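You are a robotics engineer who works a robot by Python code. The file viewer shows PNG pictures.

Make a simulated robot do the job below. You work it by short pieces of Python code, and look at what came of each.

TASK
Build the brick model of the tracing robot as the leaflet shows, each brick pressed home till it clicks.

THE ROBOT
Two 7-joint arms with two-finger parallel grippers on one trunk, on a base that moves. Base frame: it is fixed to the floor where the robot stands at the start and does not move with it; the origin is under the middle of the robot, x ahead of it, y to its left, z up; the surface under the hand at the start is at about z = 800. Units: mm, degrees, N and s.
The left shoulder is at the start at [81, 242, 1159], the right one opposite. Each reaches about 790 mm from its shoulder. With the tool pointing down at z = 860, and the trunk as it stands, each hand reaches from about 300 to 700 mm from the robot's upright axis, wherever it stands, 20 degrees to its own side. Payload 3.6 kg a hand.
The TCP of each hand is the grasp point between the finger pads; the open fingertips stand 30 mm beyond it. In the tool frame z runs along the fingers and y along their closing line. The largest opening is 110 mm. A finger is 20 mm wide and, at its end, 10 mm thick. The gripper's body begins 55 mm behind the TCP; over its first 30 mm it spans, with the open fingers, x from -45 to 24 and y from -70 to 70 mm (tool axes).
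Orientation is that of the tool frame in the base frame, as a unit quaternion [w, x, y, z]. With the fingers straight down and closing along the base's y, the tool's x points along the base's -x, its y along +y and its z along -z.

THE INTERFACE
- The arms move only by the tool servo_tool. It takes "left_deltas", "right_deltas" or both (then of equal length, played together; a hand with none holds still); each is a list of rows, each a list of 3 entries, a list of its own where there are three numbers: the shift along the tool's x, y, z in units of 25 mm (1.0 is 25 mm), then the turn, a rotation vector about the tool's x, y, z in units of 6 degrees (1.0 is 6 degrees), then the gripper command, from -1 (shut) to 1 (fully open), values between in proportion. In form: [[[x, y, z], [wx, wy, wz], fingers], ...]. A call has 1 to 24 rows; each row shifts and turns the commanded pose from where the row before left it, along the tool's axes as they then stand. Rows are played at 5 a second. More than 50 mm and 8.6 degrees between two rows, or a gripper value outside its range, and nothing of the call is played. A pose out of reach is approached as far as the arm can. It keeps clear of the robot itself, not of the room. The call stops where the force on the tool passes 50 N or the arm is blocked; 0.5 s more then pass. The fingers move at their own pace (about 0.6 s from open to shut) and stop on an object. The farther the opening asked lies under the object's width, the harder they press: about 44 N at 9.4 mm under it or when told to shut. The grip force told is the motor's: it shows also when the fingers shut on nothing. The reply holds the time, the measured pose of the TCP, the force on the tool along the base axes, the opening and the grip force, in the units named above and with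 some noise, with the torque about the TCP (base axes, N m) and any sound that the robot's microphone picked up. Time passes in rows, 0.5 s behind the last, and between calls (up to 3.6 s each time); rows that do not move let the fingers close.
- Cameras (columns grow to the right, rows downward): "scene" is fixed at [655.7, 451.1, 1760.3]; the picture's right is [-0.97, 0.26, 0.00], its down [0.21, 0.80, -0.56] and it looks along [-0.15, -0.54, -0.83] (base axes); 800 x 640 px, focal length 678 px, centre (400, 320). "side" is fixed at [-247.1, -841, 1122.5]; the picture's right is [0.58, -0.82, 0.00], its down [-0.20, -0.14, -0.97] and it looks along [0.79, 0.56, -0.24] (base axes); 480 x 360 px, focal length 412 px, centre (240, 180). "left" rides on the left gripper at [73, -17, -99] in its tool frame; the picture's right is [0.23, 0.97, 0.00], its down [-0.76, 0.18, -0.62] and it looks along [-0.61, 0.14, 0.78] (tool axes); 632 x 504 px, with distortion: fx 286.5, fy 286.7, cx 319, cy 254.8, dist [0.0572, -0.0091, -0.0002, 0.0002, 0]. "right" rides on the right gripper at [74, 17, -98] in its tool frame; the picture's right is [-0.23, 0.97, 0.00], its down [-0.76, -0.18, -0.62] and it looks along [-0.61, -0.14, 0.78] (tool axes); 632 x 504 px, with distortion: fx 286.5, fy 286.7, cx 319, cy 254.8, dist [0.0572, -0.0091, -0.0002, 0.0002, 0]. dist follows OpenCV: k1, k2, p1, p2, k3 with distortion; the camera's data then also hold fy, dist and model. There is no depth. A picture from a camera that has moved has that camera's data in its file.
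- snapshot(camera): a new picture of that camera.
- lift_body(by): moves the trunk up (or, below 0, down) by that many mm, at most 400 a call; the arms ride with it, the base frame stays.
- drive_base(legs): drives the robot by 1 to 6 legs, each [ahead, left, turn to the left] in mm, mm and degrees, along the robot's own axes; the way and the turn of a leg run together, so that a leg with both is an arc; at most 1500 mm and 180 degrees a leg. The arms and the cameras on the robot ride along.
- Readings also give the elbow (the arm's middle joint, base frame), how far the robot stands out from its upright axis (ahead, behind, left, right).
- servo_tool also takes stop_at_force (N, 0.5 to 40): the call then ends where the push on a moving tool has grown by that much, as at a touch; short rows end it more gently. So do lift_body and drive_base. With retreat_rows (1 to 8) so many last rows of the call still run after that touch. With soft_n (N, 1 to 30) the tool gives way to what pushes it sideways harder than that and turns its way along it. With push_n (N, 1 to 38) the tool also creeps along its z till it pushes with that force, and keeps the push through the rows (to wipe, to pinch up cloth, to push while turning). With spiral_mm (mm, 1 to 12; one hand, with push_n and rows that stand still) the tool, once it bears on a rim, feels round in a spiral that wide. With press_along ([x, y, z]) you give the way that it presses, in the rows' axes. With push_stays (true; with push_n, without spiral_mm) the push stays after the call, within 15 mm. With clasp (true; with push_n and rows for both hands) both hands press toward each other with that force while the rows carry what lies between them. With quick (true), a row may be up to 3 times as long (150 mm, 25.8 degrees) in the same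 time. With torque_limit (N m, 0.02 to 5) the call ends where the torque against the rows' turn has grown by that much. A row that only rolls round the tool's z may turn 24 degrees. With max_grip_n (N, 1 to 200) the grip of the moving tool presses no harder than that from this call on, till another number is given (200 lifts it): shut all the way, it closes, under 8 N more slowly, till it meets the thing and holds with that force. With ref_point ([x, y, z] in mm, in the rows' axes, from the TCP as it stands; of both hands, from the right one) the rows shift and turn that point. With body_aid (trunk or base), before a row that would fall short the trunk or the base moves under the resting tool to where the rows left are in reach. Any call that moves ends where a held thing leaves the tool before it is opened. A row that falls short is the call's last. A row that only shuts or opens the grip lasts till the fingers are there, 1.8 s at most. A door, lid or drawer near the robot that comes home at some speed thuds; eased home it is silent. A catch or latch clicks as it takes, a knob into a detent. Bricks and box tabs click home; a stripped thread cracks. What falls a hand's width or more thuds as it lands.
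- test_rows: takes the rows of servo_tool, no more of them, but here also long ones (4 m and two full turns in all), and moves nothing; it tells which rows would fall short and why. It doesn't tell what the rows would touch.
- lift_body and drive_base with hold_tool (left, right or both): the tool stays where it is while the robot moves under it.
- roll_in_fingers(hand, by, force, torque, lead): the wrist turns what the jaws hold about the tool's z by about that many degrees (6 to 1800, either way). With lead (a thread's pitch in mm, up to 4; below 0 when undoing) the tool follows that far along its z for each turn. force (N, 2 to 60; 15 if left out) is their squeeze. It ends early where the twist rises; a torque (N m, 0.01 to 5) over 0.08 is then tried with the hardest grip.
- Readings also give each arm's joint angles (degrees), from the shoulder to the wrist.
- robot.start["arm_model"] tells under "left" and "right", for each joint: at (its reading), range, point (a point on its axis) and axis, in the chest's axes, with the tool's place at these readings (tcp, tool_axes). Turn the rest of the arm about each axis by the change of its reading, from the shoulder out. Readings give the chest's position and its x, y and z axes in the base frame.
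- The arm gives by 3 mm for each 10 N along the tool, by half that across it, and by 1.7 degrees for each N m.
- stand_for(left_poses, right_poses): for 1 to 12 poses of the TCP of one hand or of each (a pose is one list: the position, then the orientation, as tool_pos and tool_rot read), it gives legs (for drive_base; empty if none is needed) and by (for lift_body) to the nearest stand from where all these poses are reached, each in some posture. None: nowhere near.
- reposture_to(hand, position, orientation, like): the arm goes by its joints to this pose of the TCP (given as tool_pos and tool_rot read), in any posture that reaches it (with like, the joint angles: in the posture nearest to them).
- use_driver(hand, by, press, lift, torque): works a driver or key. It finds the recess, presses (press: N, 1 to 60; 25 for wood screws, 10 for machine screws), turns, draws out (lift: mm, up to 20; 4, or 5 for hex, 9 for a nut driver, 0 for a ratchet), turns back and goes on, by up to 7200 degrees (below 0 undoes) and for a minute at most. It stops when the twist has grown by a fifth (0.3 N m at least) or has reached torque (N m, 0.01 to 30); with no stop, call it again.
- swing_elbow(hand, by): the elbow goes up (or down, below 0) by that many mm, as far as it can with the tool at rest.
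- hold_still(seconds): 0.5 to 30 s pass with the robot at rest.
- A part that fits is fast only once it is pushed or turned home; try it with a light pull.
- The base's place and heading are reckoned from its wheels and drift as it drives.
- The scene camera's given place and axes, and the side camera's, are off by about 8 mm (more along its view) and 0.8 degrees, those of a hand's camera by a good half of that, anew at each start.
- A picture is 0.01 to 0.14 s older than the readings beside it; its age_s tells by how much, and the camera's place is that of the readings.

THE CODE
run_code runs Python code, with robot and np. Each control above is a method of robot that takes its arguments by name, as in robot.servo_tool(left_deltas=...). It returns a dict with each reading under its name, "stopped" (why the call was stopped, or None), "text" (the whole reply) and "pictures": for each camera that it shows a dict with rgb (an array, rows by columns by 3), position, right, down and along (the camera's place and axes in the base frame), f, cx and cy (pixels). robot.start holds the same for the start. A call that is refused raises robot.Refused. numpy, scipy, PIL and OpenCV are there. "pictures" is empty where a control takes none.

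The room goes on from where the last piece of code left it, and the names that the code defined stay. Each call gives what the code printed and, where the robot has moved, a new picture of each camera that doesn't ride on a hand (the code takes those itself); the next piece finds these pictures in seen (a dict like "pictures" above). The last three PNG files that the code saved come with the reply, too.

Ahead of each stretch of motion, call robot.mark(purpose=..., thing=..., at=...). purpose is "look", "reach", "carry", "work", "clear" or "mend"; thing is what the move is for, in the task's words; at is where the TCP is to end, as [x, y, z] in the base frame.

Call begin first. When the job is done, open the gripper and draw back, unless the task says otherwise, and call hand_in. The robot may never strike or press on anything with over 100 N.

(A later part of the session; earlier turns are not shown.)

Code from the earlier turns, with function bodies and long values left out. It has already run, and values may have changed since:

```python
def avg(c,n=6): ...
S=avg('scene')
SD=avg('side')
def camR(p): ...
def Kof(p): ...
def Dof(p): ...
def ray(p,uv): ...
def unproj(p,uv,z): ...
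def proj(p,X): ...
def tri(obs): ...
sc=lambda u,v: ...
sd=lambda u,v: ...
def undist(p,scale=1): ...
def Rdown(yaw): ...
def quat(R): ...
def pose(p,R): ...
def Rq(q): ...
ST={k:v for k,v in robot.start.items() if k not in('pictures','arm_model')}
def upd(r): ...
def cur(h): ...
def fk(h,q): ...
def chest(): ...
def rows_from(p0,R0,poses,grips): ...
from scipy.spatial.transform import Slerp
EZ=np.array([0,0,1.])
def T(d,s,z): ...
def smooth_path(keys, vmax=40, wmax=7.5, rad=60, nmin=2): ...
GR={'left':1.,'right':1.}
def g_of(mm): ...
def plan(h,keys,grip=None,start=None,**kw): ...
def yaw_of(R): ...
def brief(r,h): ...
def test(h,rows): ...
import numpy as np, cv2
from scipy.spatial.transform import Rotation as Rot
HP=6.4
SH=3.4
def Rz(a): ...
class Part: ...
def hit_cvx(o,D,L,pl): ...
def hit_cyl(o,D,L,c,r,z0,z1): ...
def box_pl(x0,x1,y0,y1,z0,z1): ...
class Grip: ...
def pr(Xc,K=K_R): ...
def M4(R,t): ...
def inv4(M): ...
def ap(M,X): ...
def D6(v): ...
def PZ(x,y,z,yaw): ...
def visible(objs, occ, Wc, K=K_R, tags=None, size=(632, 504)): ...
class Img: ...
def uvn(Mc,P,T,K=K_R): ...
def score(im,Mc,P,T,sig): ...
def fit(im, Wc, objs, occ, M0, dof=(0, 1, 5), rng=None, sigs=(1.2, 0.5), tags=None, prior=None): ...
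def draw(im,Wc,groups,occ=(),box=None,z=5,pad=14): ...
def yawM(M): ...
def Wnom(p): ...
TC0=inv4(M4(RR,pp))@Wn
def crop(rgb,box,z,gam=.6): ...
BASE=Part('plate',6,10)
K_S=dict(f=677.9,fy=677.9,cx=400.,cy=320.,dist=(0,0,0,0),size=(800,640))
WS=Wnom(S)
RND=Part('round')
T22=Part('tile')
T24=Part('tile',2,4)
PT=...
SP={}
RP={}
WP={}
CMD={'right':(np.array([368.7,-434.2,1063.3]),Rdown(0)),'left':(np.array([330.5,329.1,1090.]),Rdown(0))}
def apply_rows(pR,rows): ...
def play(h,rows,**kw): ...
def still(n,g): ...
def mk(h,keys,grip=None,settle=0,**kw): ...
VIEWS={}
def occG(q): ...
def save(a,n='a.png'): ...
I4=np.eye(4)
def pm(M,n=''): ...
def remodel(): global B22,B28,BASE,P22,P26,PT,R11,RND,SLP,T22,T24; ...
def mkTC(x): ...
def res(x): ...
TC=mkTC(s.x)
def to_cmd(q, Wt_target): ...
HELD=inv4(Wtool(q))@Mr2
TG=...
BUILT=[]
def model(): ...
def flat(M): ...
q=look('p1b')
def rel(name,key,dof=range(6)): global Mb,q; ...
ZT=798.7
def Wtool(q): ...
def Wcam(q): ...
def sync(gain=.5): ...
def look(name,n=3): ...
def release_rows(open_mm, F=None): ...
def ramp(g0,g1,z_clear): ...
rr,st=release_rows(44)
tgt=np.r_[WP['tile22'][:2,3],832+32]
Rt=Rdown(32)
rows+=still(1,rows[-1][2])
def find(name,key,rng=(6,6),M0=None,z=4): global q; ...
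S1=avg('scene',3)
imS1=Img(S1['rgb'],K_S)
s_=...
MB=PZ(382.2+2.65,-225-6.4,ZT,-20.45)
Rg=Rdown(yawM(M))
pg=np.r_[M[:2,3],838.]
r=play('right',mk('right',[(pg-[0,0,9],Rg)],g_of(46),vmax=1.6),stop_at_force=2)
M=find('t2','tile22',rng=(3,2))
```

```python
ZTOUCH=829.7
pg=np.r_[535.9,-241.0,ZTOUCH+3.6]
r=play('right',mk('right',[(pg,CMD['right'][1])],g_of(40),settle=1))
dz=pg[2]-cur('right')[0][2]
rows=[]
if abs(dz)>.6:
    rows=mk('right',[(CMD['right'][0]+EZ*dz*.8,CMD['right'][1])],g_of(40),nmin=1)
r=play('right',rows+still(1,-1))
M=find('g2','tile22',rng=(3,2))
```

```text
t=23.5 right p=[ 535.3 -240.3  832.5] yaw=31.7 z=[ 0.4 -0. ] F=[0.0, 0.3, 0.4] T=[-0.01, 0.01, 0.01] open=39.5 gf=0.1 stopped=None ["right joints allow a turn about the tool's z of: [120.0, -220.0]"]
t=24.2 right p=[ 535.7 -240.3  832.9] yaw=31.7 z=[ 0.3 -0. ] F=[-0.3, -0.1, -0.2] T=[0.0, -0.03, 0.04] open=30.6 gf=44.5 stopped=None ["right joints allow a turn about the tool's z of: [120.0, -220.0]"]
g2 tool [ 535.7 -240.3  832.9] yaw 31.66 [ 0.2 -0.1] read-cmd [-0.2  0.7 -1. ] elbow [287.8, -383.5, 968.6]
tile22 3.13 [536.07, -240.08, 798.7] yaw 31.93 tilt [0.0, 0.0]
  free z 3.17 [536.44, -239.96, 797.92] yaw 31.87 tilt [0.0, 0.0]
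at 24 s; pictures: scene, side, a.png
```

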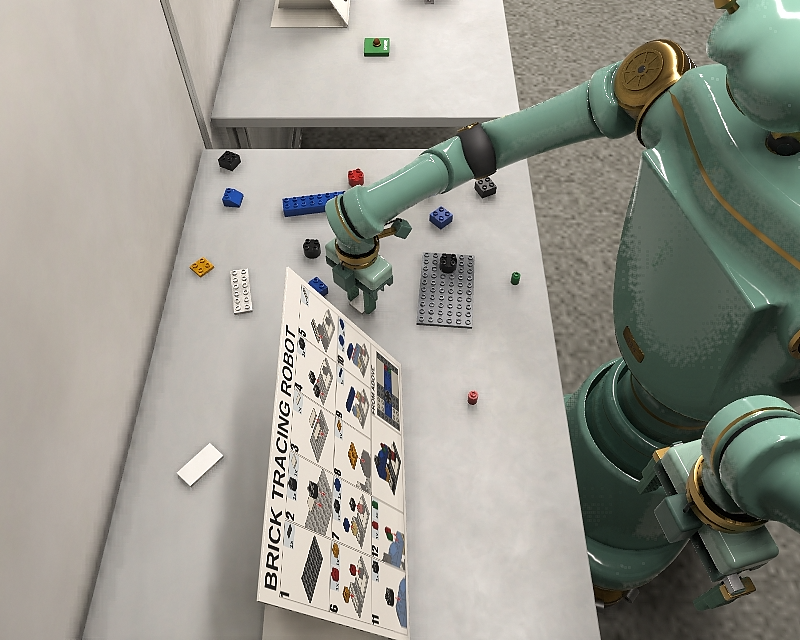

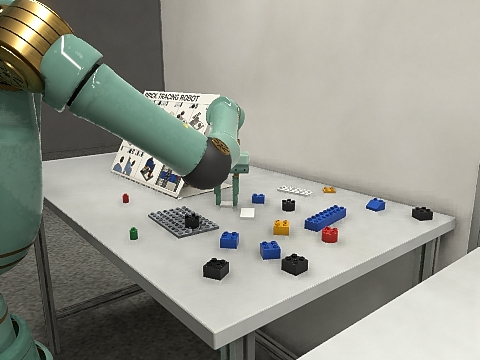

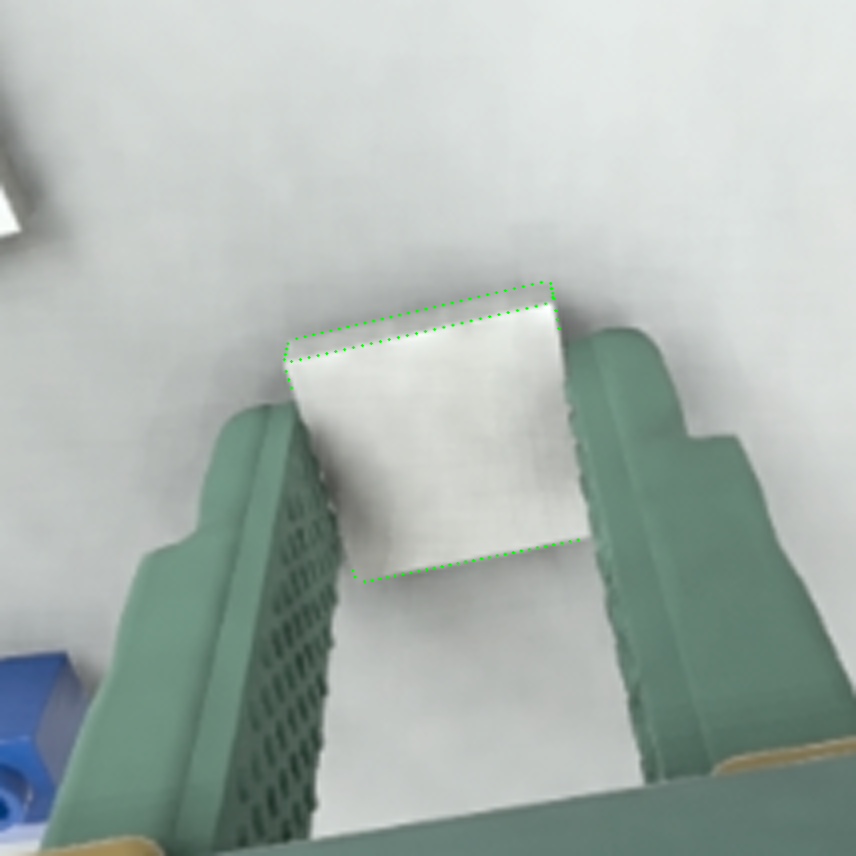

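```python
def smooth_path(keys,vmax=42,wmax=8.,rad=60,nmin=1,up=(.3,.65),dn=(.05,.14,.33,.62)):
    Pk=[np.array(k[0],float) for k in keys]; n=len(Pk)
    pts=[Pk[0]];us=[0.]
    def seg(a,b,ua,ub,m=30):
        for t in np.linspace(0,1,m+1)[1:]: pts.append(a+(b-a)*t);us.append(ua+(ub-ua)*t)
    last=Pk[0];ul=0.
    for i in range(1,n-1):
        l0=np.linalg.norm(Pk[i]-Pk[i-1])+1e-6;l1=np.linalg.norm(Pk[i+1]-Pk[i])+1e-6
        f0=min(rad/l0,.5);f1=min(rad/l1,.5)
        a=Pk[i]+(Pk[i-1]-Pk[i])*f0;b=Pk[i]+(Pk[i+1]-Pk[i])*f1
        seg(last,a,ul,i-f0)
        for t in np.linspace(0,1,21)[1:]:
            pts.append((1-t)**2*a+2*t*(1-t)*Pk[i]+t*t*b);us.append((1-t)**2*(i-f0)+2*t*(1-t)*i+t*t*(i+f1))
        last=b;ul=i+f1
    seg(last,Pk[-1],ul,n-1)
    pts=np.array(pts);us=np.clip(np.array(us),0,n-1)
    sl=Slerp(np.arange(n),Rot.from_matrix([k[1] for k in keys]));Rs=sl(us)
    dp=np.linalg.norm(np.diff(pts,axis=0),axis=1)/vmax
    dw=np.degrees((Rs[:-1].inv()*Rs[1:]).magnitude())/wmax
    c=np.r_[0,np.cumsum(np.maximum(dp,dw)+1e-9)];L=c[-1]
    N=nmin
    while True:
        w=np.ones(N)
        for i,x in enumerate(up):
            if i<N: w[i]=min(w[i],x)
        for i,x in enumerate(dn):
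            if i<N: w[N-1-i]=min(w[N-1-i],x)
        if w.sum()>=L: break
        N+=1
    s=np.cumsum(w)/w.sum()*L
    u=np.interp(s,c,us)
    return [(np.array([np.interp(x,c,pts[:,j]) for j in range(3)]),sl(min(uu,n-1)).as_matrix()) for x,uu in zip(s,u)]
def brief(r,h):
    p,R=cur(h)
    ex=[l for l in r['text'].split('\n') if not l.startswith(('left_','right_','trunk travel','robot x','stands out','chest','clock','right joints allow','stopped in'))]
    print(f"t={ST['clock']:.1f} {h} p={np.round(p,1)} yaw={yaw_of(R):.1f} F={ST[h+'_contact_force']} T={ST[h+'_wrist_torque']} open={ST[h+'_opening']} gf={ST[h+'_gripper_force']} stopped={r['stopped']}",ex)
def wrap(a): return (a+180)%360-180
def pick_sym(key,yaw):
    pt=PT[key];ks=[0] if pt.kind=='slope' else ([0,90,180,270] if pt.nx==pt.ny else [0,180])
    c=[TG[key]@PZ(0,0,0,k) for k in ks]
    TG[key]=min(c,key=lambda M:abs(wrap(yaw_of(MB@M@inv4(HELD))-yaw)))
def level(M):
    return M4(Rdown(yaw_of(M)),M[:3,3])
def hover_pose(key,dz,off=(0,0)):
    Wt=MB@PZ(off[0],off[1],SH+dz,0)@TG[key]@inv4(HELD);return Wt[:3,3],Wt[:3,:3]
def top_z():
    return ZT+max([HP+SH]+[TG[k][2,3]+PT[k].h+SH for k in BUILT])
def rel(name,key,rng=None,dof=range(6),show=True,refit=False):
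    global MBc,q,MB
    q=look(name);W=Wcam(q);oc=occG(q);Mh=Wtool(q)@HELD
    MBc,s_=fit(q['im'],W,model(),oc+[(PT[key],Mh)],MB,rng=rng,dof=dof);pm(MBc,'base %.2f'%s_)
    E=inv4(MBc@TG[key])@Mh;Eb=inv4(MBc)@Mh
    print('   held off target (plate axes)',np.round(Eb[:3,3]-TG[key][:3,3],2).tolist(),'yaw %.2f'%yawM(E),'tilt',np.round(Eb[:2,2]*57.3,2).tolist())
    if refit:
        Mh2,s2=fit(q['im'],W,[(PT[key],I4)],oc+[(p_,MBc@m_) for p_,m_ in model()[1:]],Mh);pm(inv4(Mh)@Mh2,'   held moved %.2f'%s2)
    c=MBc@TG[key];MB=PZ(*c[:3,3],yawM(c))@inv4(TG[key])
    if show:
        save(draw(q['im'],W,[[(p_,MBc@m_) for p_,m_ in model()],[(PT[key],Mh)]],oc,box=(90,10,590,340),z=3))
    return Eb[:3,3]-TG[key][:3,3],yawM(E)
q=VIEWS['g2'];Wt=Wtool(q)
Mh,s_=fit(q['im'],Wcam(q),[(T22,I4)],occG(q),PZ(536.4,-240,Wt[2,3]-35.0,31.8));HELD=inv4(Wt)@Mh;pm(HELD,'HELD')
key='tile22';pick_sym(key,69)
p,R=hover_pose(key,4,(0,2.5));p0,R0c=CMD['right'];zc=top_z()+35+14
rows=mk('right',[(np.r_[p0[:2],zc],R0c),(np.r_[p[:2],zc+5],R),(p,R)],-1,settle=1,rad=25);print(p,yaw_of(R),test('right',rows))
robot.mark(purpose='carry',thing='white 2x2 tile',at=[float(x) for x in p-[0,0,SH+4]])
r=play('right',rows);sync()
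e,ey=rel('p2',key,rng=(3,1),refit=True)
```

```text
HELD [-0.75, 0.01, 35.0] yaw 179.80 tilt [-0.11, -0.18]
[ 379.7 -244.8  847.5] 69.35336213606527 12 rows: every row is in reach
t=26.8 right p=[ 380.  -243.1  847.4] yaw=69.2 F=[0.2, -1.1, 1.3] T=[0.0, 0.01, -0.04] open=30.6 gf=44.4 stopped=None []
p2 tool [ 380.  -243.1  847.4] yaw 69.25 [-0.   0.1] read-cmd [ 0.1  0.8 -0.1] elbow [196.6, -460.6, 965.0]
base 3.17 [384.31, -231.12, 797.95] yaw -20.50 tilt [-0.21, 0.3]
   held off target (plate axes) [0.18, 4.02, 8.0] yaw -0.05 tilt [0.56, -0.19]
   held moved 4.26 [0.08, -0.01, 0.0] yaw -0.18 tilt [-0.0, 0.0]
at 27 s; pictures: scene, side, a.png
```

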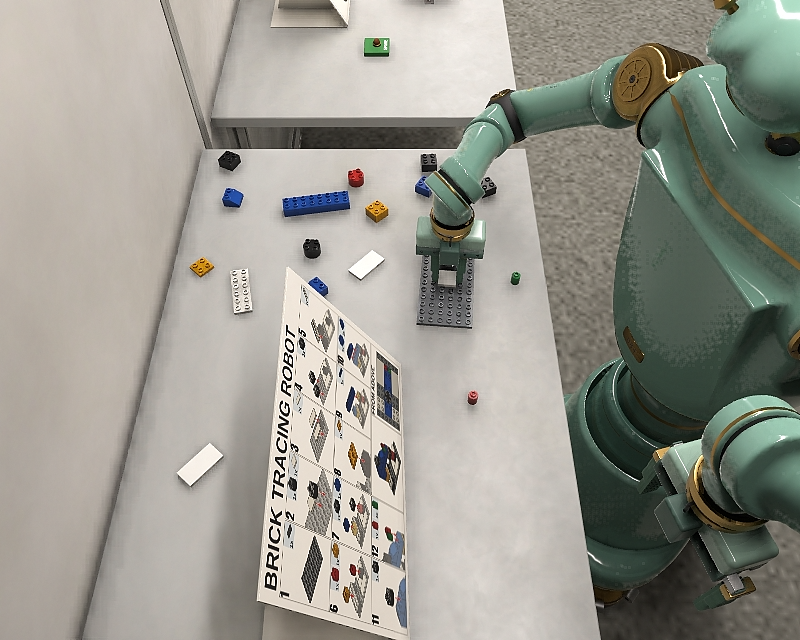

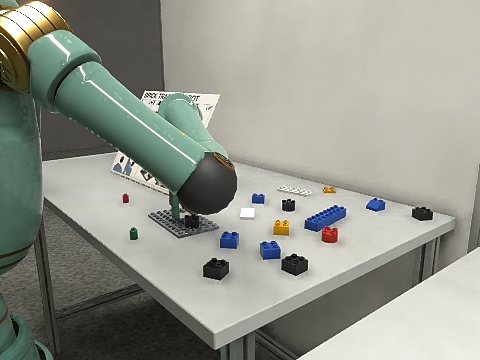

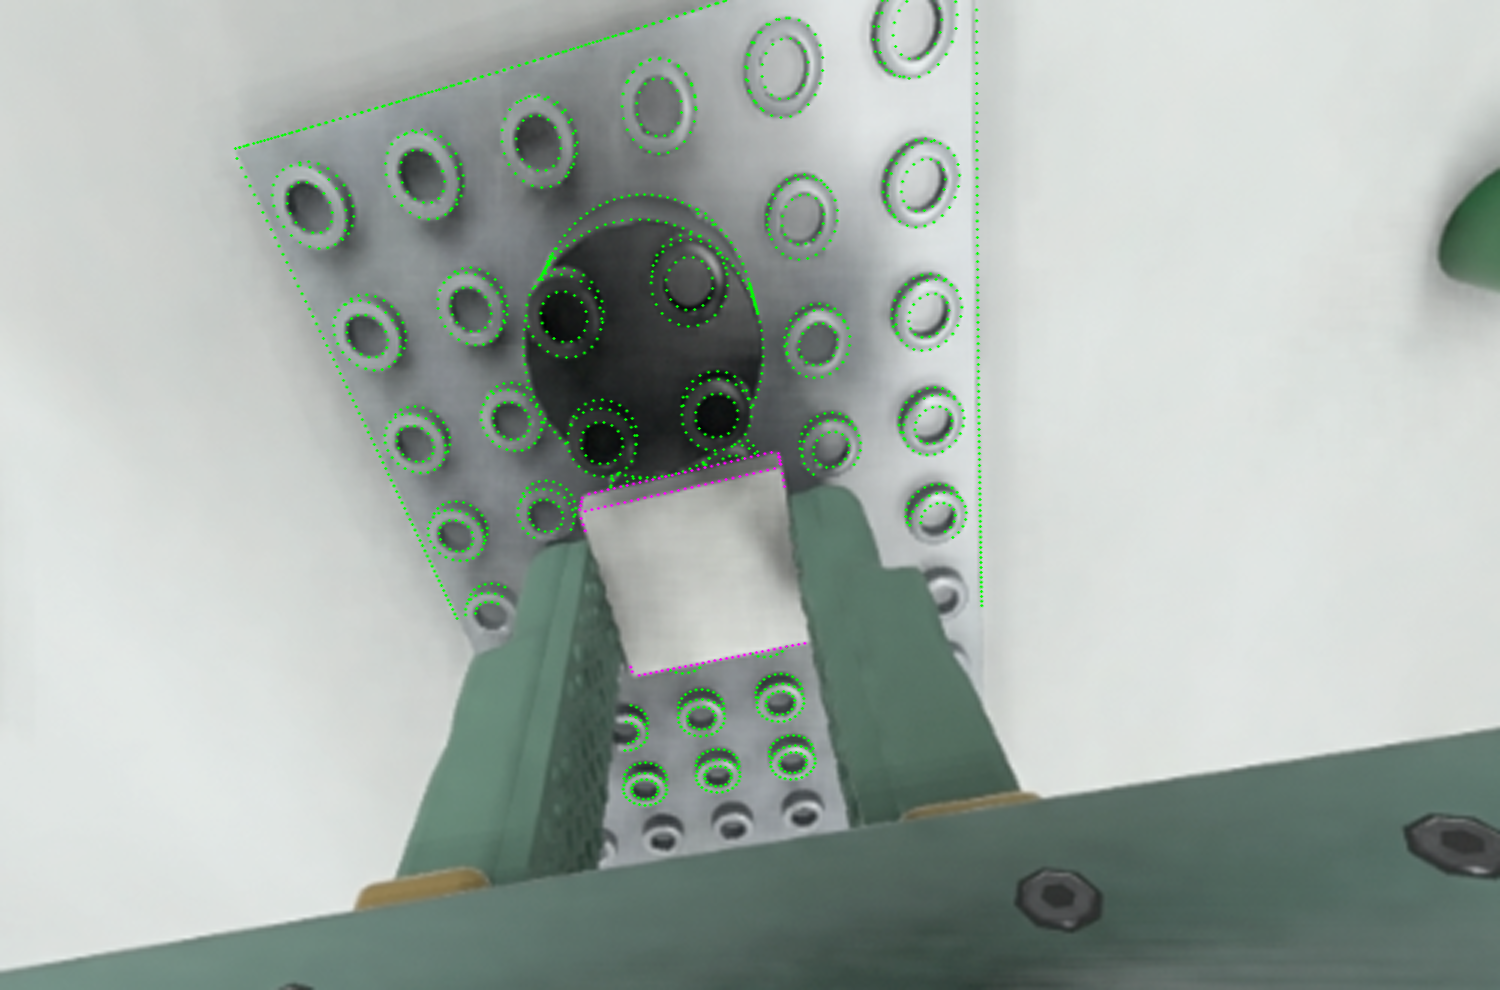

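```python
def nudge(e,ey,z,off=(0,0),settle=1,**kw):
    d=MB[:3,:3]@np.array([off[0]-e[0],off[1]-e[1],z-e[2]]);p,R=CMD['right']
    Rn=Rz(-ey)@R if abs(ey)>.25 else R
    d=d+(R-Rn)@HELD[:3,3]
    return play('right',mk('right',[(p+d,Rn)],GR['right'],settle=settle,vmax=14,dn=(.12,.3,.6)),**kw)
def press(n=25,rows=6,e=None,**kw):
    rr=still(rows,GR['right'])
    if e is not None:
        d=CMD['right'][1].T@MB[:3,:3]@np.array([-e[0],-e[1],0]);rr[0][0]=[float(x) for x in d/25]
    return play('right',rr,push_n=n,**kw)
robot.mark(purpose='work',thing='white 2x2 tile',at=[float(x) for x in hover_pose(key,-SH)[0]])
r=nudge(e,ey,4.4,(0,.3))
e,ey=rel('p2b',key,show=False)
if np.hypot(*e[:2])<.9:
    r=press(22)
    e,ey=rel('p2c',key,refit=True)
```

```text
t=27.5 right p=[ 377.5 -245.3  845.3] yaw=69.3 F=[-0.4, -0.1, -0.2] T=[-0.03, 0.01, 0.0] open=30.6 gf=44.2 stopped=None []
p2b tool [ 377.5 -245.3  845.3] yaw 69.34 [-0.   0.1] read-cmd [-0.9  2.1  1.5] elbow [194.3, -460.3, 964.1]
base 3.20 [383.78, -230.08, 798.76] yaw -20.42 tilt [-0.06, 0.15]
   held off target (plate axes) [-0.61, 0.35, 5.11] yaw -0.04 tilt [0.38, -0.14]
t=28.9 right p=[ 377.2 -245.1  841. ] yaw=69.3 F=[0.4, -1.2, 21.1] T=[-0.08, 0.19, -0.01] open=30.6 gf=43.9 stopped=None []
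p2c tool [ 377.2 -245.1  841. ] yaw 69.34 [-0.   0.1] read-cmd [0. 0. 0.] elbow [189.5, -457.6, 960.5]
base 3.17 [383.19, -229.33, 799.09] yaw -20.62 tilt [-0.16, 0.22]
   held off target (plate axes) [-0.05, -0.11, 0.47] yaw 0.16 tilt [0.43, -0.09]
   held moved 4.85 [0.11, 0.04, 0.0] yaw -0.31 tilt [0.0, 0.0]
at 29 s; pictures: scene, side, a.png
```

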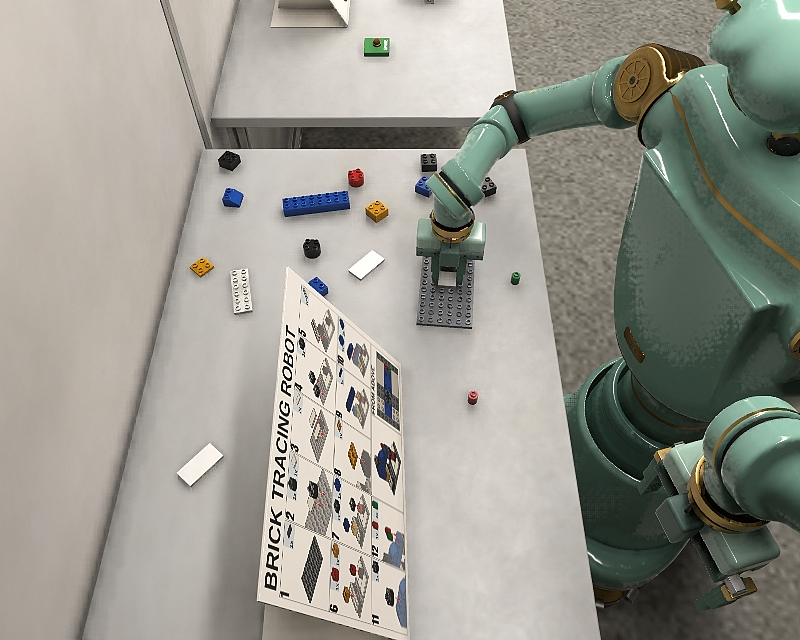

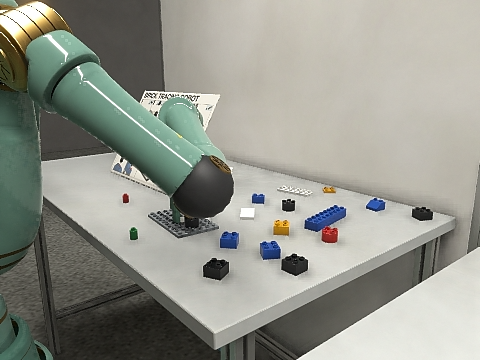

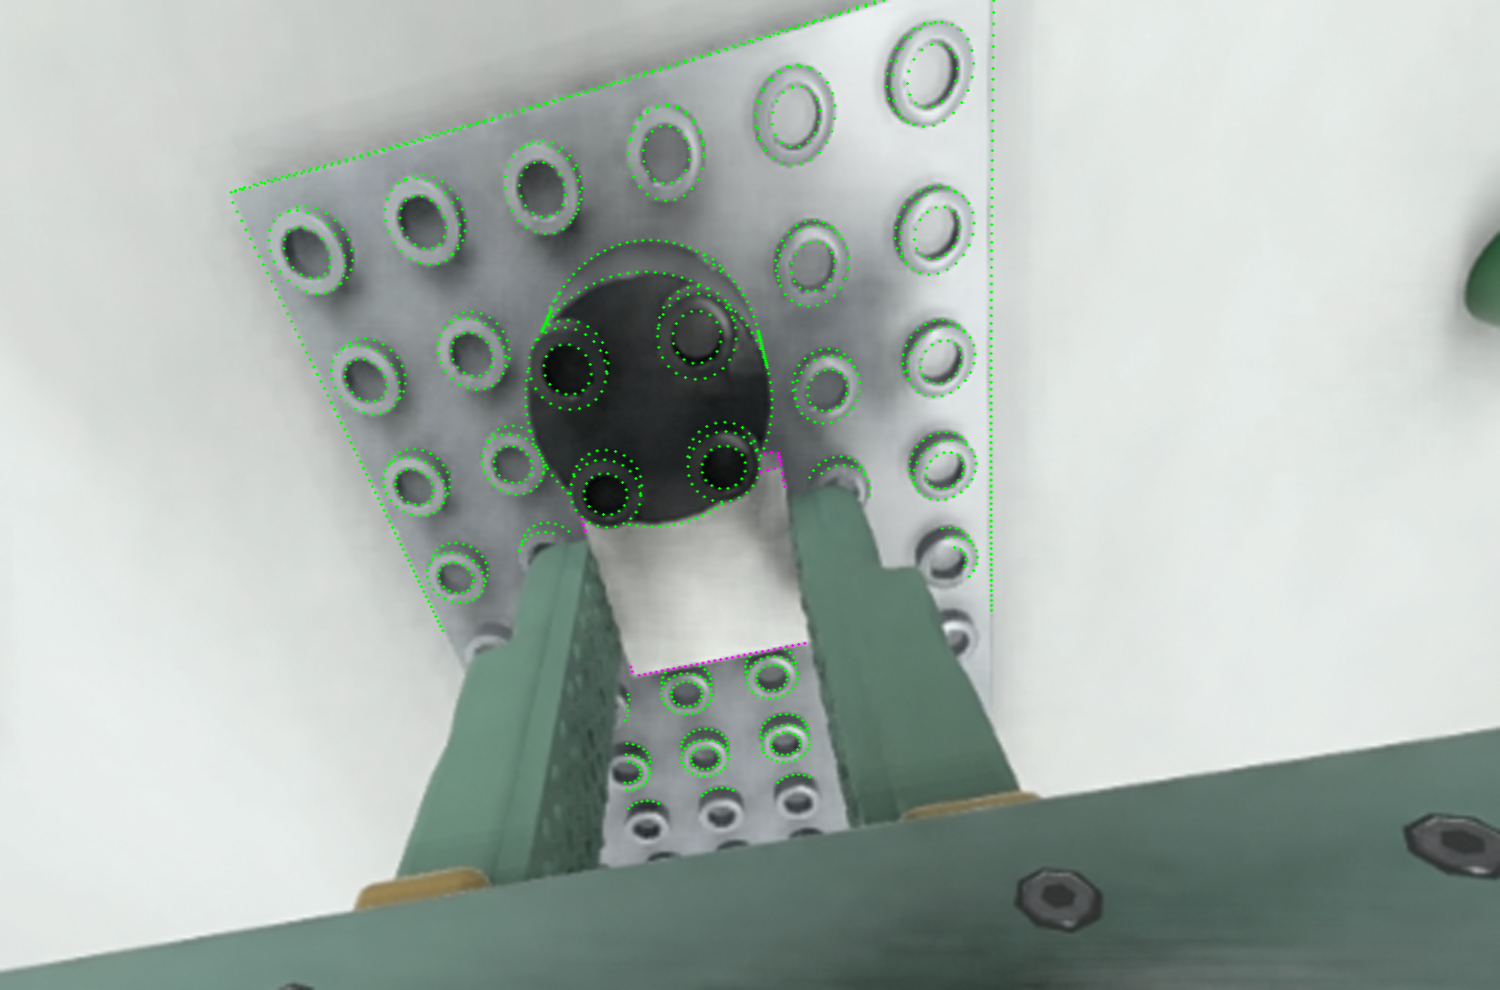

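```python
def top_press(key,open_mm,press_open=6,n=25,lift=8,rows=5):
    rr,st=release_rows(open_mm)
    p,R=st
    up=plan('right',[(p+EZ*lift,R)],g_of(open_mm),start=st,up=(.6,),dn=(.3,))
    r=play('right',rr+up+still(1,g_of(press_open)))
    return press(n,rows)
r=top_press(key,37)
q=look('p2d');W=Wcam(q);oc=occG(q)
MBc,s_=fit(q['im'],W,model(),oc+[(T22,MB@TG[key])],MB,rng=(3,1),dof=range(6));pm(MBc,s_)
pm(inv4(MBc)@Wtool(q),'tool in plate')
save(draw(q['im'],W,[[(p_,MBc@m_) for p_,m_ in model()],[(PT[key],MBc@TG[key])]],oc,box=(190,60,490,300),z=5))
```

```text
t=30.7 right p=[ 376.  -246.5  846.5] yaw=69.1 F=[0.0, 0.1, -0.8] T=[0.04, -0.04, 0.01] open=30.5 gf=43.7 stopped=None []
t=31.9 right p=[ 377.1 -246.2  841. ] yaw=69.2 F=[0.7, -0.3, 24.1] T=[-0.06, 0.08, -0.03] open=30.5 gf=44.2 stopped=None ['heard: click']
p2d tool [ 377.1 -246.2  841. ] yaw 69.20 [0.3 0.3] read-cmd [0. 0. 0.] elbow [192.8, -461.0, 961.6]
3.1843548259635717 [383.26, -230.36, 798.9] yaw -20.81 tilt [-0.11, 0.01]
tool in plate [-0.05, -16.97, 42.11] yaw -89.99 tilt [0.06, 0.35]
at 32 s; pictures: scene, side, a.png
```

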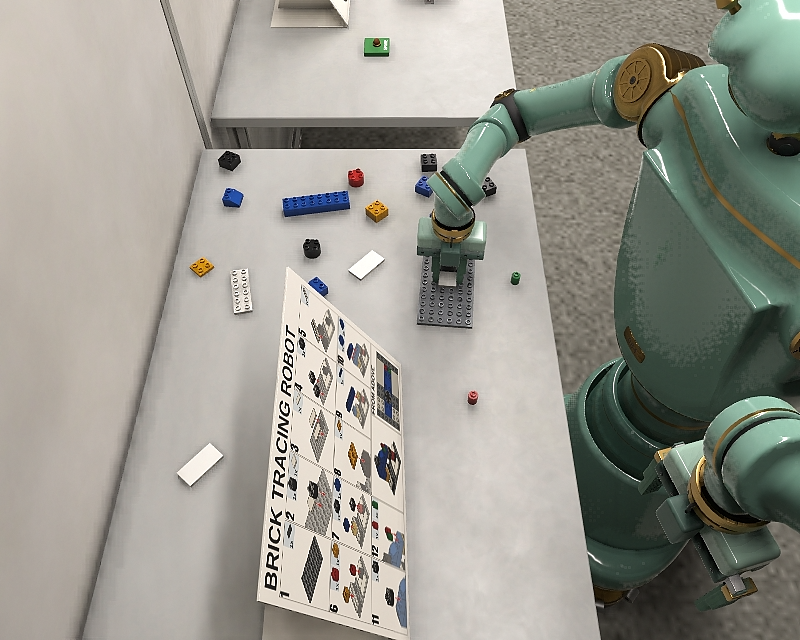

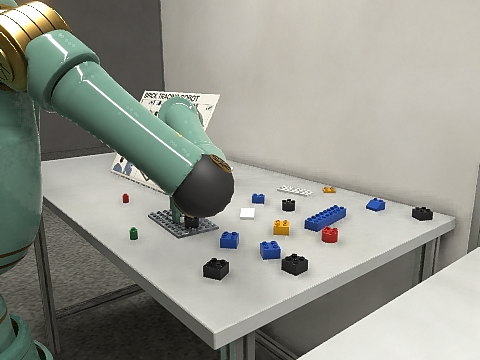

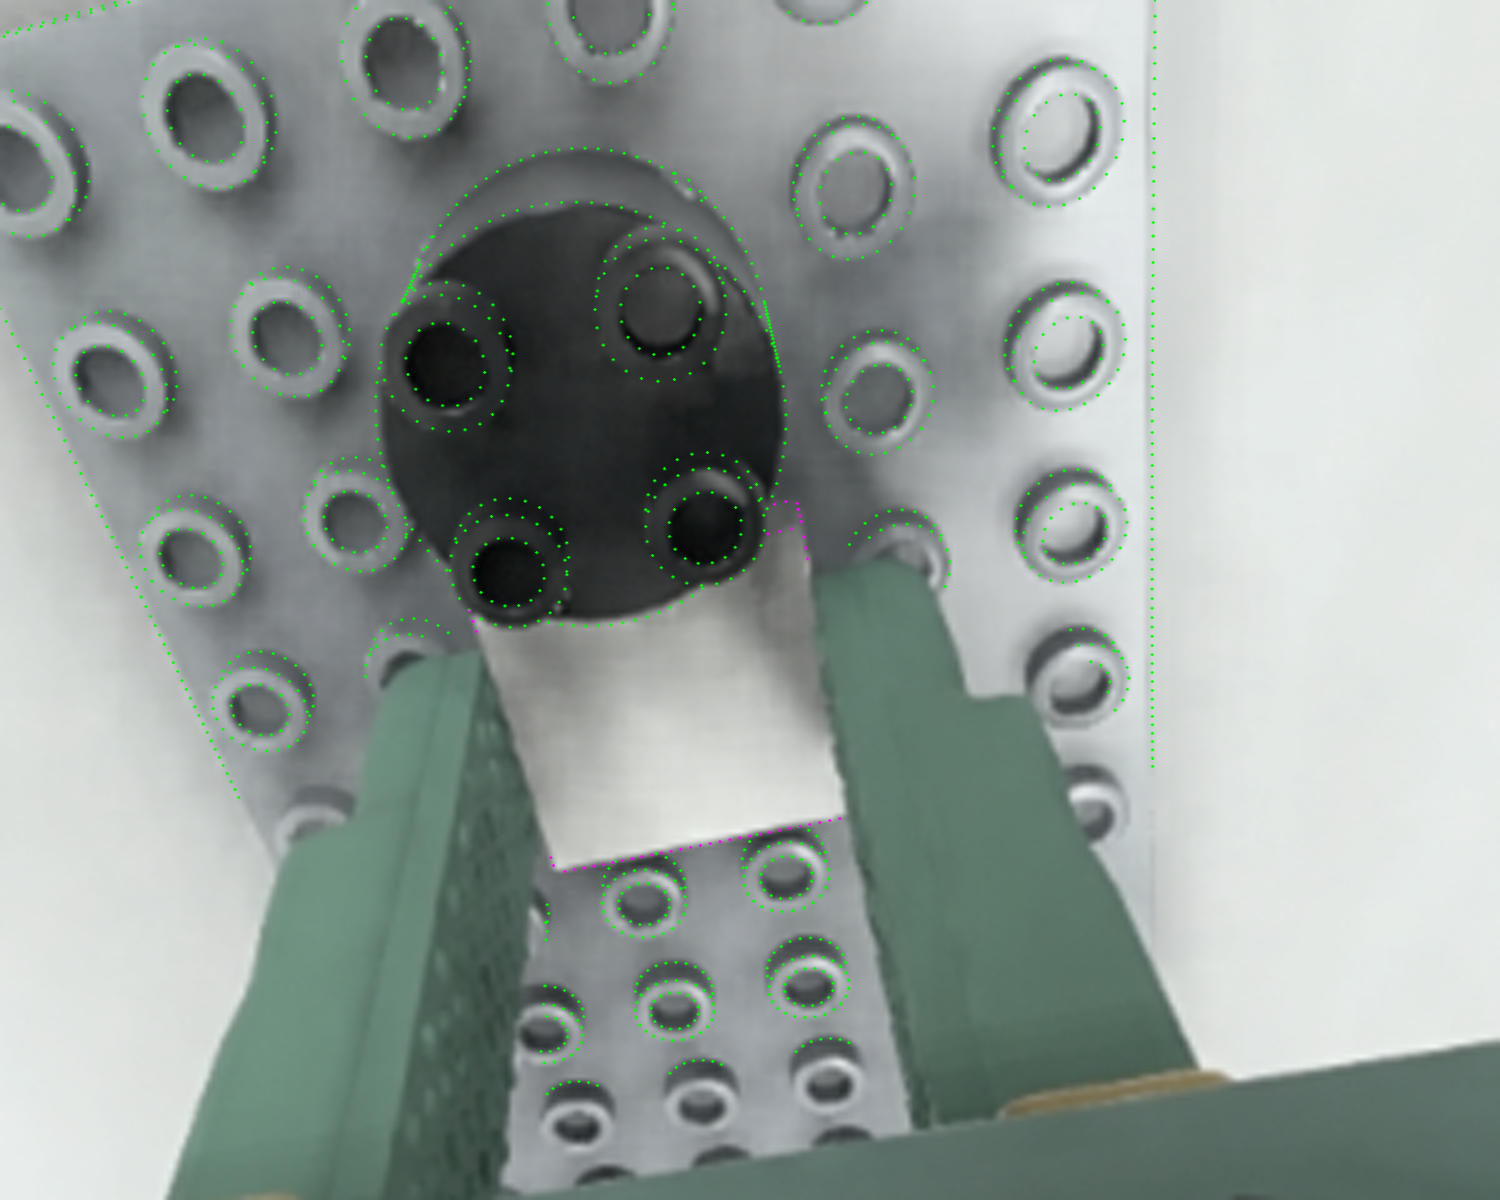

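```python
BUILT.append('tile22');MB=flat(MBc);MB[2,3]=ZT
def leave_to(thing_done,key,thing,yaw,open_rel,open_pick,zh,zg,via=()):
    rr,st=release_rows(open_rel)
    tgt=np.r_[WP[key][:2,3],zh];Rt=Rdown(yaw);zc=max(top_z()+33+16,st[0][2]+22)
    keys=[(np.r_[st[0][:2],zc-12],st[1]),(np.r_[st[0][:2],zc+8],st[1])]+list(via)+[(np.r_[tgt[:2],max(zc,zh+10)],Rt),(tgt,Rt)]
    keys=keys[1:]
    rows=plan('right',keys,ramp(g_of(open_rel),g_of(open_pick),zc-8),start=st,rad=22)
    rows+=still(1,rows[-1][2]);t=test('right',rr+rows);print(t)
    if 'every row' not in t: return None
    robot.mark(purpose='clear',thing=thing_done,at=[float(x) for x in keys[0][0]])
    r=play('right',rr)
    robot.mark(purpose='reach',thing=thing,at=[float(tgt[0]),float(tgt[1]),float(zg)])
    r=play('right',rows);sync(.8);return r
r=leave_to('white 2x2 tile','tile24a','white 2x4 tile',123,37,80,856,834)
M=find('h3','tile24a',M0=RP['tile24a']@PZ(0,0,0,180))
save(q['rgb'],'b.png')
```

```text
17 rows: every row is in reach
t=33.0 right p=[ 376.1 -246.5  841.1] yaw=69.2 F=[1.7, -0.5, 4.2] T=[0.01, 0.06, 0.0] open=37.2 gf=1.8 stopped=None []
t=36.1 right p=[ 508.7 -322.5  853.4] yaw=123.0 F=[-0.6, 0.6, 0.4] T=[-0.02, 0.02, 0.0] open=80.0 gf=0.1 stopped=None []
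h3 tool [ 508.7 -322.5  853.4] yaw 123.04 [-0.4 -0.6] read-cmd [ 0.1  0.  -0.5] elbow [249.4, -432.6, 971.2]
tile24a 3.38 [507.46, -320.8, 798.7] yaw 122.60 tilt [0.0, 0.0]
  free z 3.39 [507.42, -320.68, 798.43] yaw 122.64 tilt [0.0, 0.0]
at 36 s; pictures: scene, side, a.png, b.png
```

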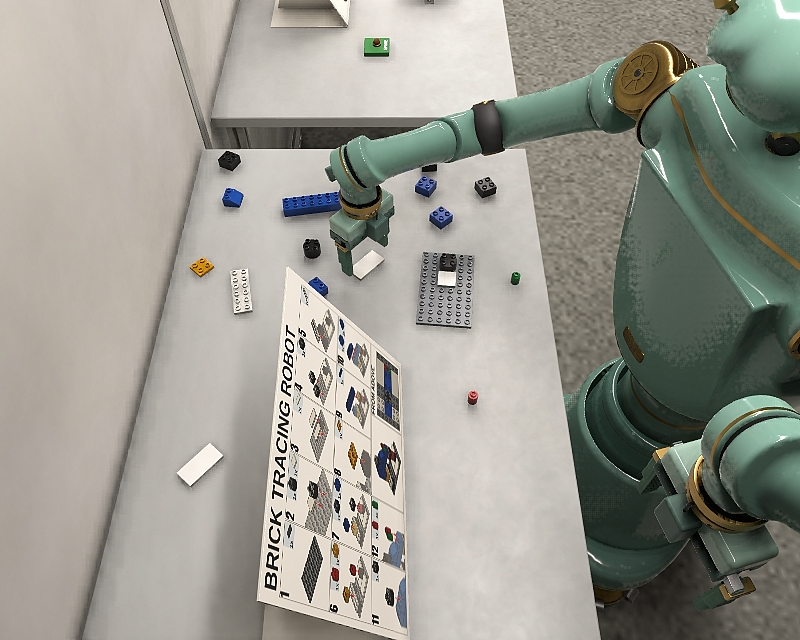

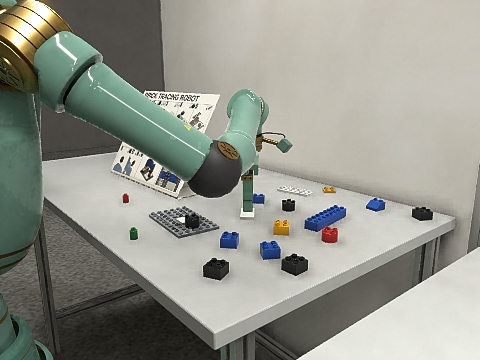

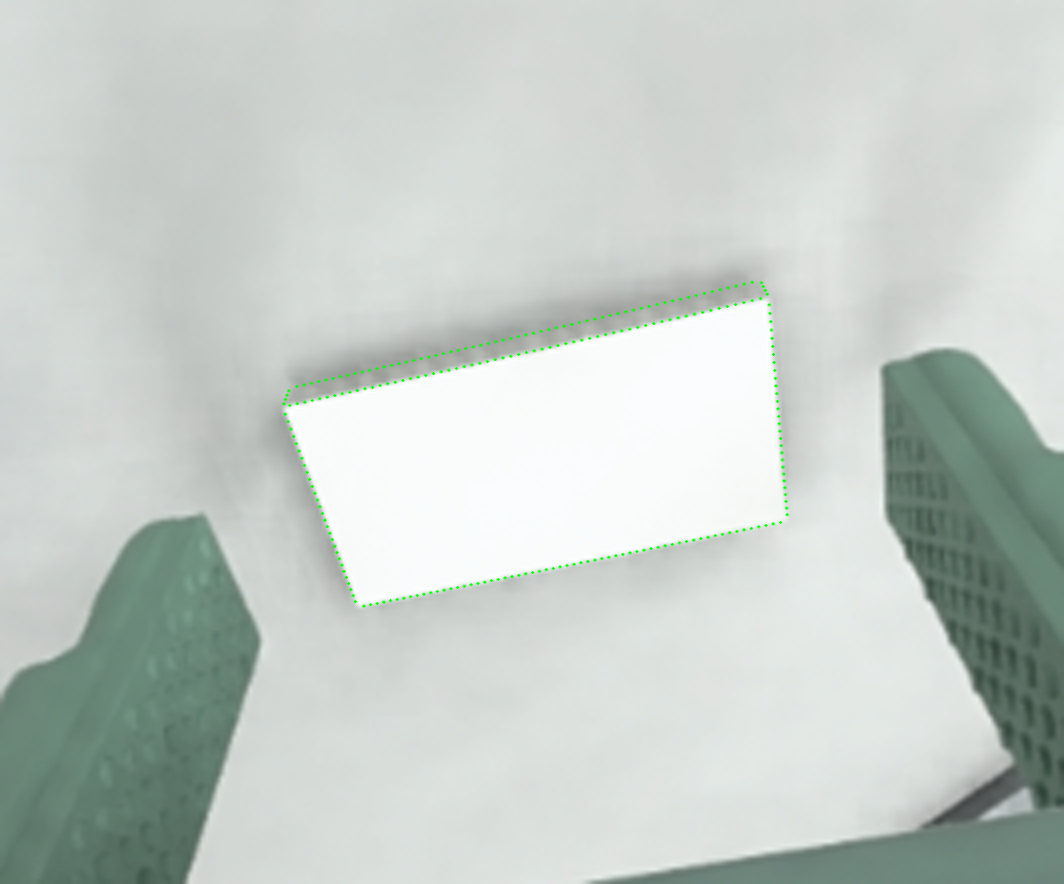

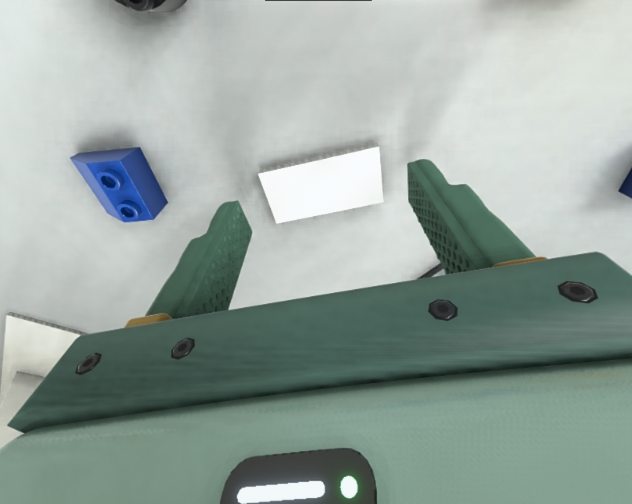

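```python
def grasp_thin(key,open_mm,depth,name,yaw=None,tol=.45):
    global HELD
    M=WP[key];Rg=Rdown(yawM(M) if yaw is None else yaw)
    pg=np.r_[M[:2,3],ZT-.4+depth]
    r=play('right',mk('right',[(pg,Rg)],g_of(open_mm),vmax=20,settle=1))
    q=look(name);Wt=Wtool(q)
    Mf,s_=fit(q['im'],Wcam(q),[(PT[key],I4)],occG(q),M,rng=(2,1),dof=(0,1,2,5));H=inv4(Wt)@Mf;pm(H,'before grip %.2f'%s_)
    dz=depth-H[2,3];rows=[]
    if abs(dz)>tol:
        rows=mk('right',[(CMD['right'][0]+EZ*dz,CMD['right'][1])],g_of(open_mm),settle=1)
    r=play('right',rows+still(1,-1))
    return measure_held(key,name+'g',Mf)
def measure_held(key,name,M0,zfix=None):
    global HELD,q
    q=look(name);Wt=Wtool(q);pt=PT[key];M0=M0.copy()
    H=inv4(Wt)@M0;H[1,3]=0;M0=Wt@H
    if zfix is not None: M0[2,3]=zfix
    ydof=(5,) if pt.nx>1 else ()
    Mf,s_=fit(q['im'],Wcam(q),[(pt,I4)],occG(q),M0,rng=(2,2 if ydof else 0),dof=(0,1)+ydof);pm(inv4(Wt)@Mf,'HELD z fixed %.2f'%s_)
    Mg,s_=fit(q['im'],Wcam(q),[(pt,I4)],occG(q),Mf,dof=(0,1,2)+ydof,sigs=(.5,));pm(inv4(Wt)@Mg,'HELD z free %.2f'%s_)
    HELD=inv4(Wt)@(Mf if zfix is not None else Mg)
    save(draw(q['im'],Wcam(q),[[(pt,Wt@HELD)]],occG(q),z=5,pad=40));return HELD
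key='tile24a'
grasp_thin(key,74,35.8,'g3');
```

```text
t=37.3 right p=[ 507.2 -320.2  834.1] yaw=122.9 F=[-0.4, -0.5, 0.1] T=[0.01, 0.04, 0.0] open=74.4 gf=0.2 stopped=None []
g3 tool [ 507.2 -320.2  834.1] yaw 123.01 [ 0.1 -0.1] read-cmd [-0.3  0.6  0. ] elbow [245.3, -419.9, 958.0]
before grip 3.50 [1.02, 0.87, 36.67] yaw -179.54 tilt [0.14, -0.04]
t=38.8 right p=[ 507.9 -319.6  833.2] yaw=122.9 F=[-0.2, -0.6, 0.9] T=[0.0, 0.02, 0.0] open=62.4 gf=43.8 stopped=None []
g3g tool [ 507.9 -319.6  833.2] yaw 122.99 [ 0.  -0.1] read-cmd [ 0.4  1.2 -0. ] elbow [242.4, -416.5, 957.2]
HELD z fixed 3.20 [0.5, -0.12, 35.77] yaw -179.64 tilt [0.13, 0.03]
HELD z free 3.21 [0.71, -0.09, 35.36] yaw -179.65 tilt [0.13, 0.03]
at 39 s; pictures: scene, side, a.png
```

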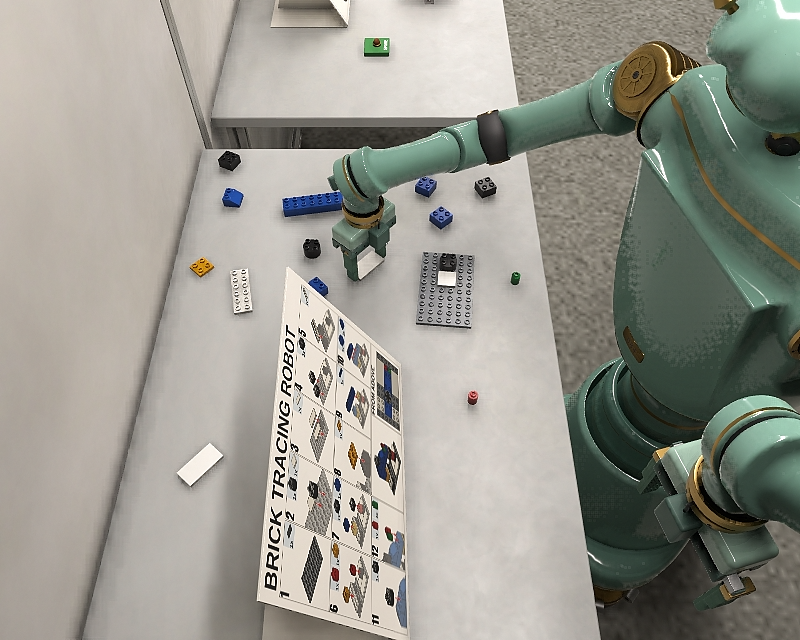

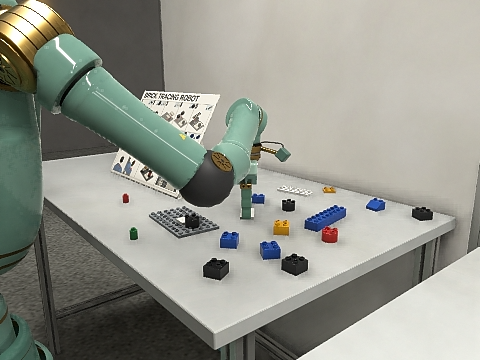

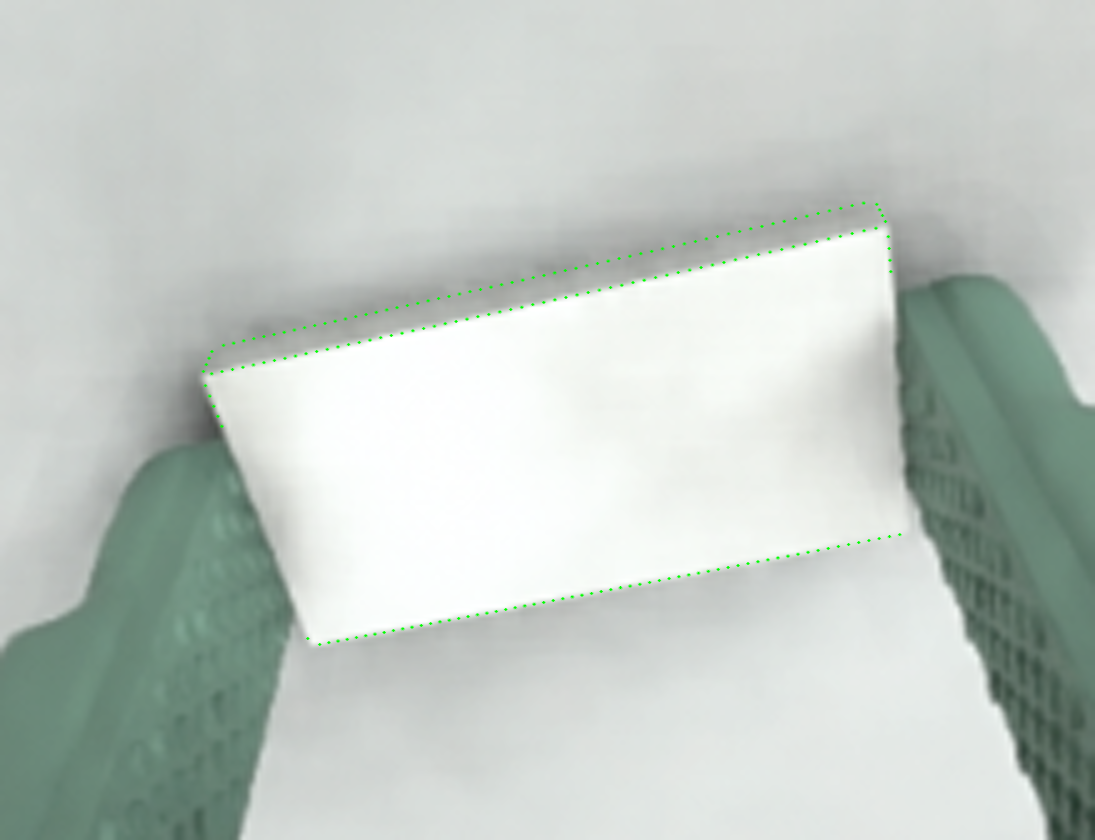

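```python
SOFF=np.array([-8.6,-15.1,-1.3]);SYAW=-.45
def scene_base(rng=(5,1)):
    global MB
    s=avg('scene',2);im=Img(s['rgb'],K_S)
    M0=PZ(*(MB[:3,3]-SOFF)[:2],800,yawM(MB)-SYAW)
    M,s_=fit(im,WS,model(),[],M0,rng=rng,sigs=(.6,))
    Mn=PZ(*(M[:3,3]+SOFF),yawM(M)+SYAW);pm(Mn,'scene base %.2f moved %s'%(s_,Mn[:2,3]-MB[:2,3]));return Mn
MB=scene_base()
Wt=Wtool(q);M0=Wt@HELD;M0[2,3]=Wt[2,3]-35.55
Mf,s_=fit(q['im'],Wcam(q),[(T24,I4)],occG(q),M0);HELD=inv4(Wt)@Mf;pm(HELD)
def carry(key,thing,yaw,off=(0,0),dz=3.5,extra=14,via=(),name=None,rng=(3,1),vmax=42):
    global e,ey
    pick_sym(key,yaw)
    p,R=hover_pose(key,dz,off);p0,R0c=CMD['right'];zc=max(top_z()+HELD[2,3]+extra,p[2]+12,p0[2]+25)
    keys=[(np.r_[p0[:2],zc],R0c)]+list(via)+[(np.r_[p[:2],zc+5],R),(p,R)]
    rows=mk('right',keys,-1,settle=1,rad=22,vmax=vmax);t=test('right',rows);print(p,round(yaw_of(R),1),t)
    if 'every row' not in t: return None
    robot.mark(purpose='carry',thing=thing,at=[float(x) for x in hover_pose(key,-SH)[0]])
    r=play('right',rows);sync()
    e,ey=rel(name or 'p_'+key,key,rng=rng,refit=True);return r
r=carry(key,'white 2x4 tile',159,(2.5,0))
```

```text
scene base 4.18 moved [ 1.6 -1.4] [384.9, -231.74, 798.7] yaw -20.90 tilt [0.0, 0.0]
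 [0.61, -0.11, 35.55] yaw -179.65 tilt [0.13, 0.03]
[ 405.  -273.8  847.5] 159.4 12 rows: every row is in reach
t=41.3 right p=[ 405.8 -273.6  847.3] yaw=159.5 F=[-0.7, 0.2, 0.5] T=[0.0, 0.0, -0.01] open=62.4 gf=43.6 stopped=None []
p_tile24a tool [ 405.8 -273.6  847.3] yaw 159.52 [ 0.2 -0.3] read-cmd [ 0.4  0.1 -0.1] elbow [198.2, -458.0, 961.9]
base 3.81 [384.85, -231.18, 799.06] yaw -20.76 tilt [-0.05, -0.03]
   held off target (plate axes) [3.41, -0.23, 6.29] yaw -0.06 tilt [-0.08, 0.21]
   held moved 3.95 [0.04, 0.06, 0.0] yaw -0.20 tilt [0.0, -0.0]
at 41 s; pictures: scene, side, a.png
```

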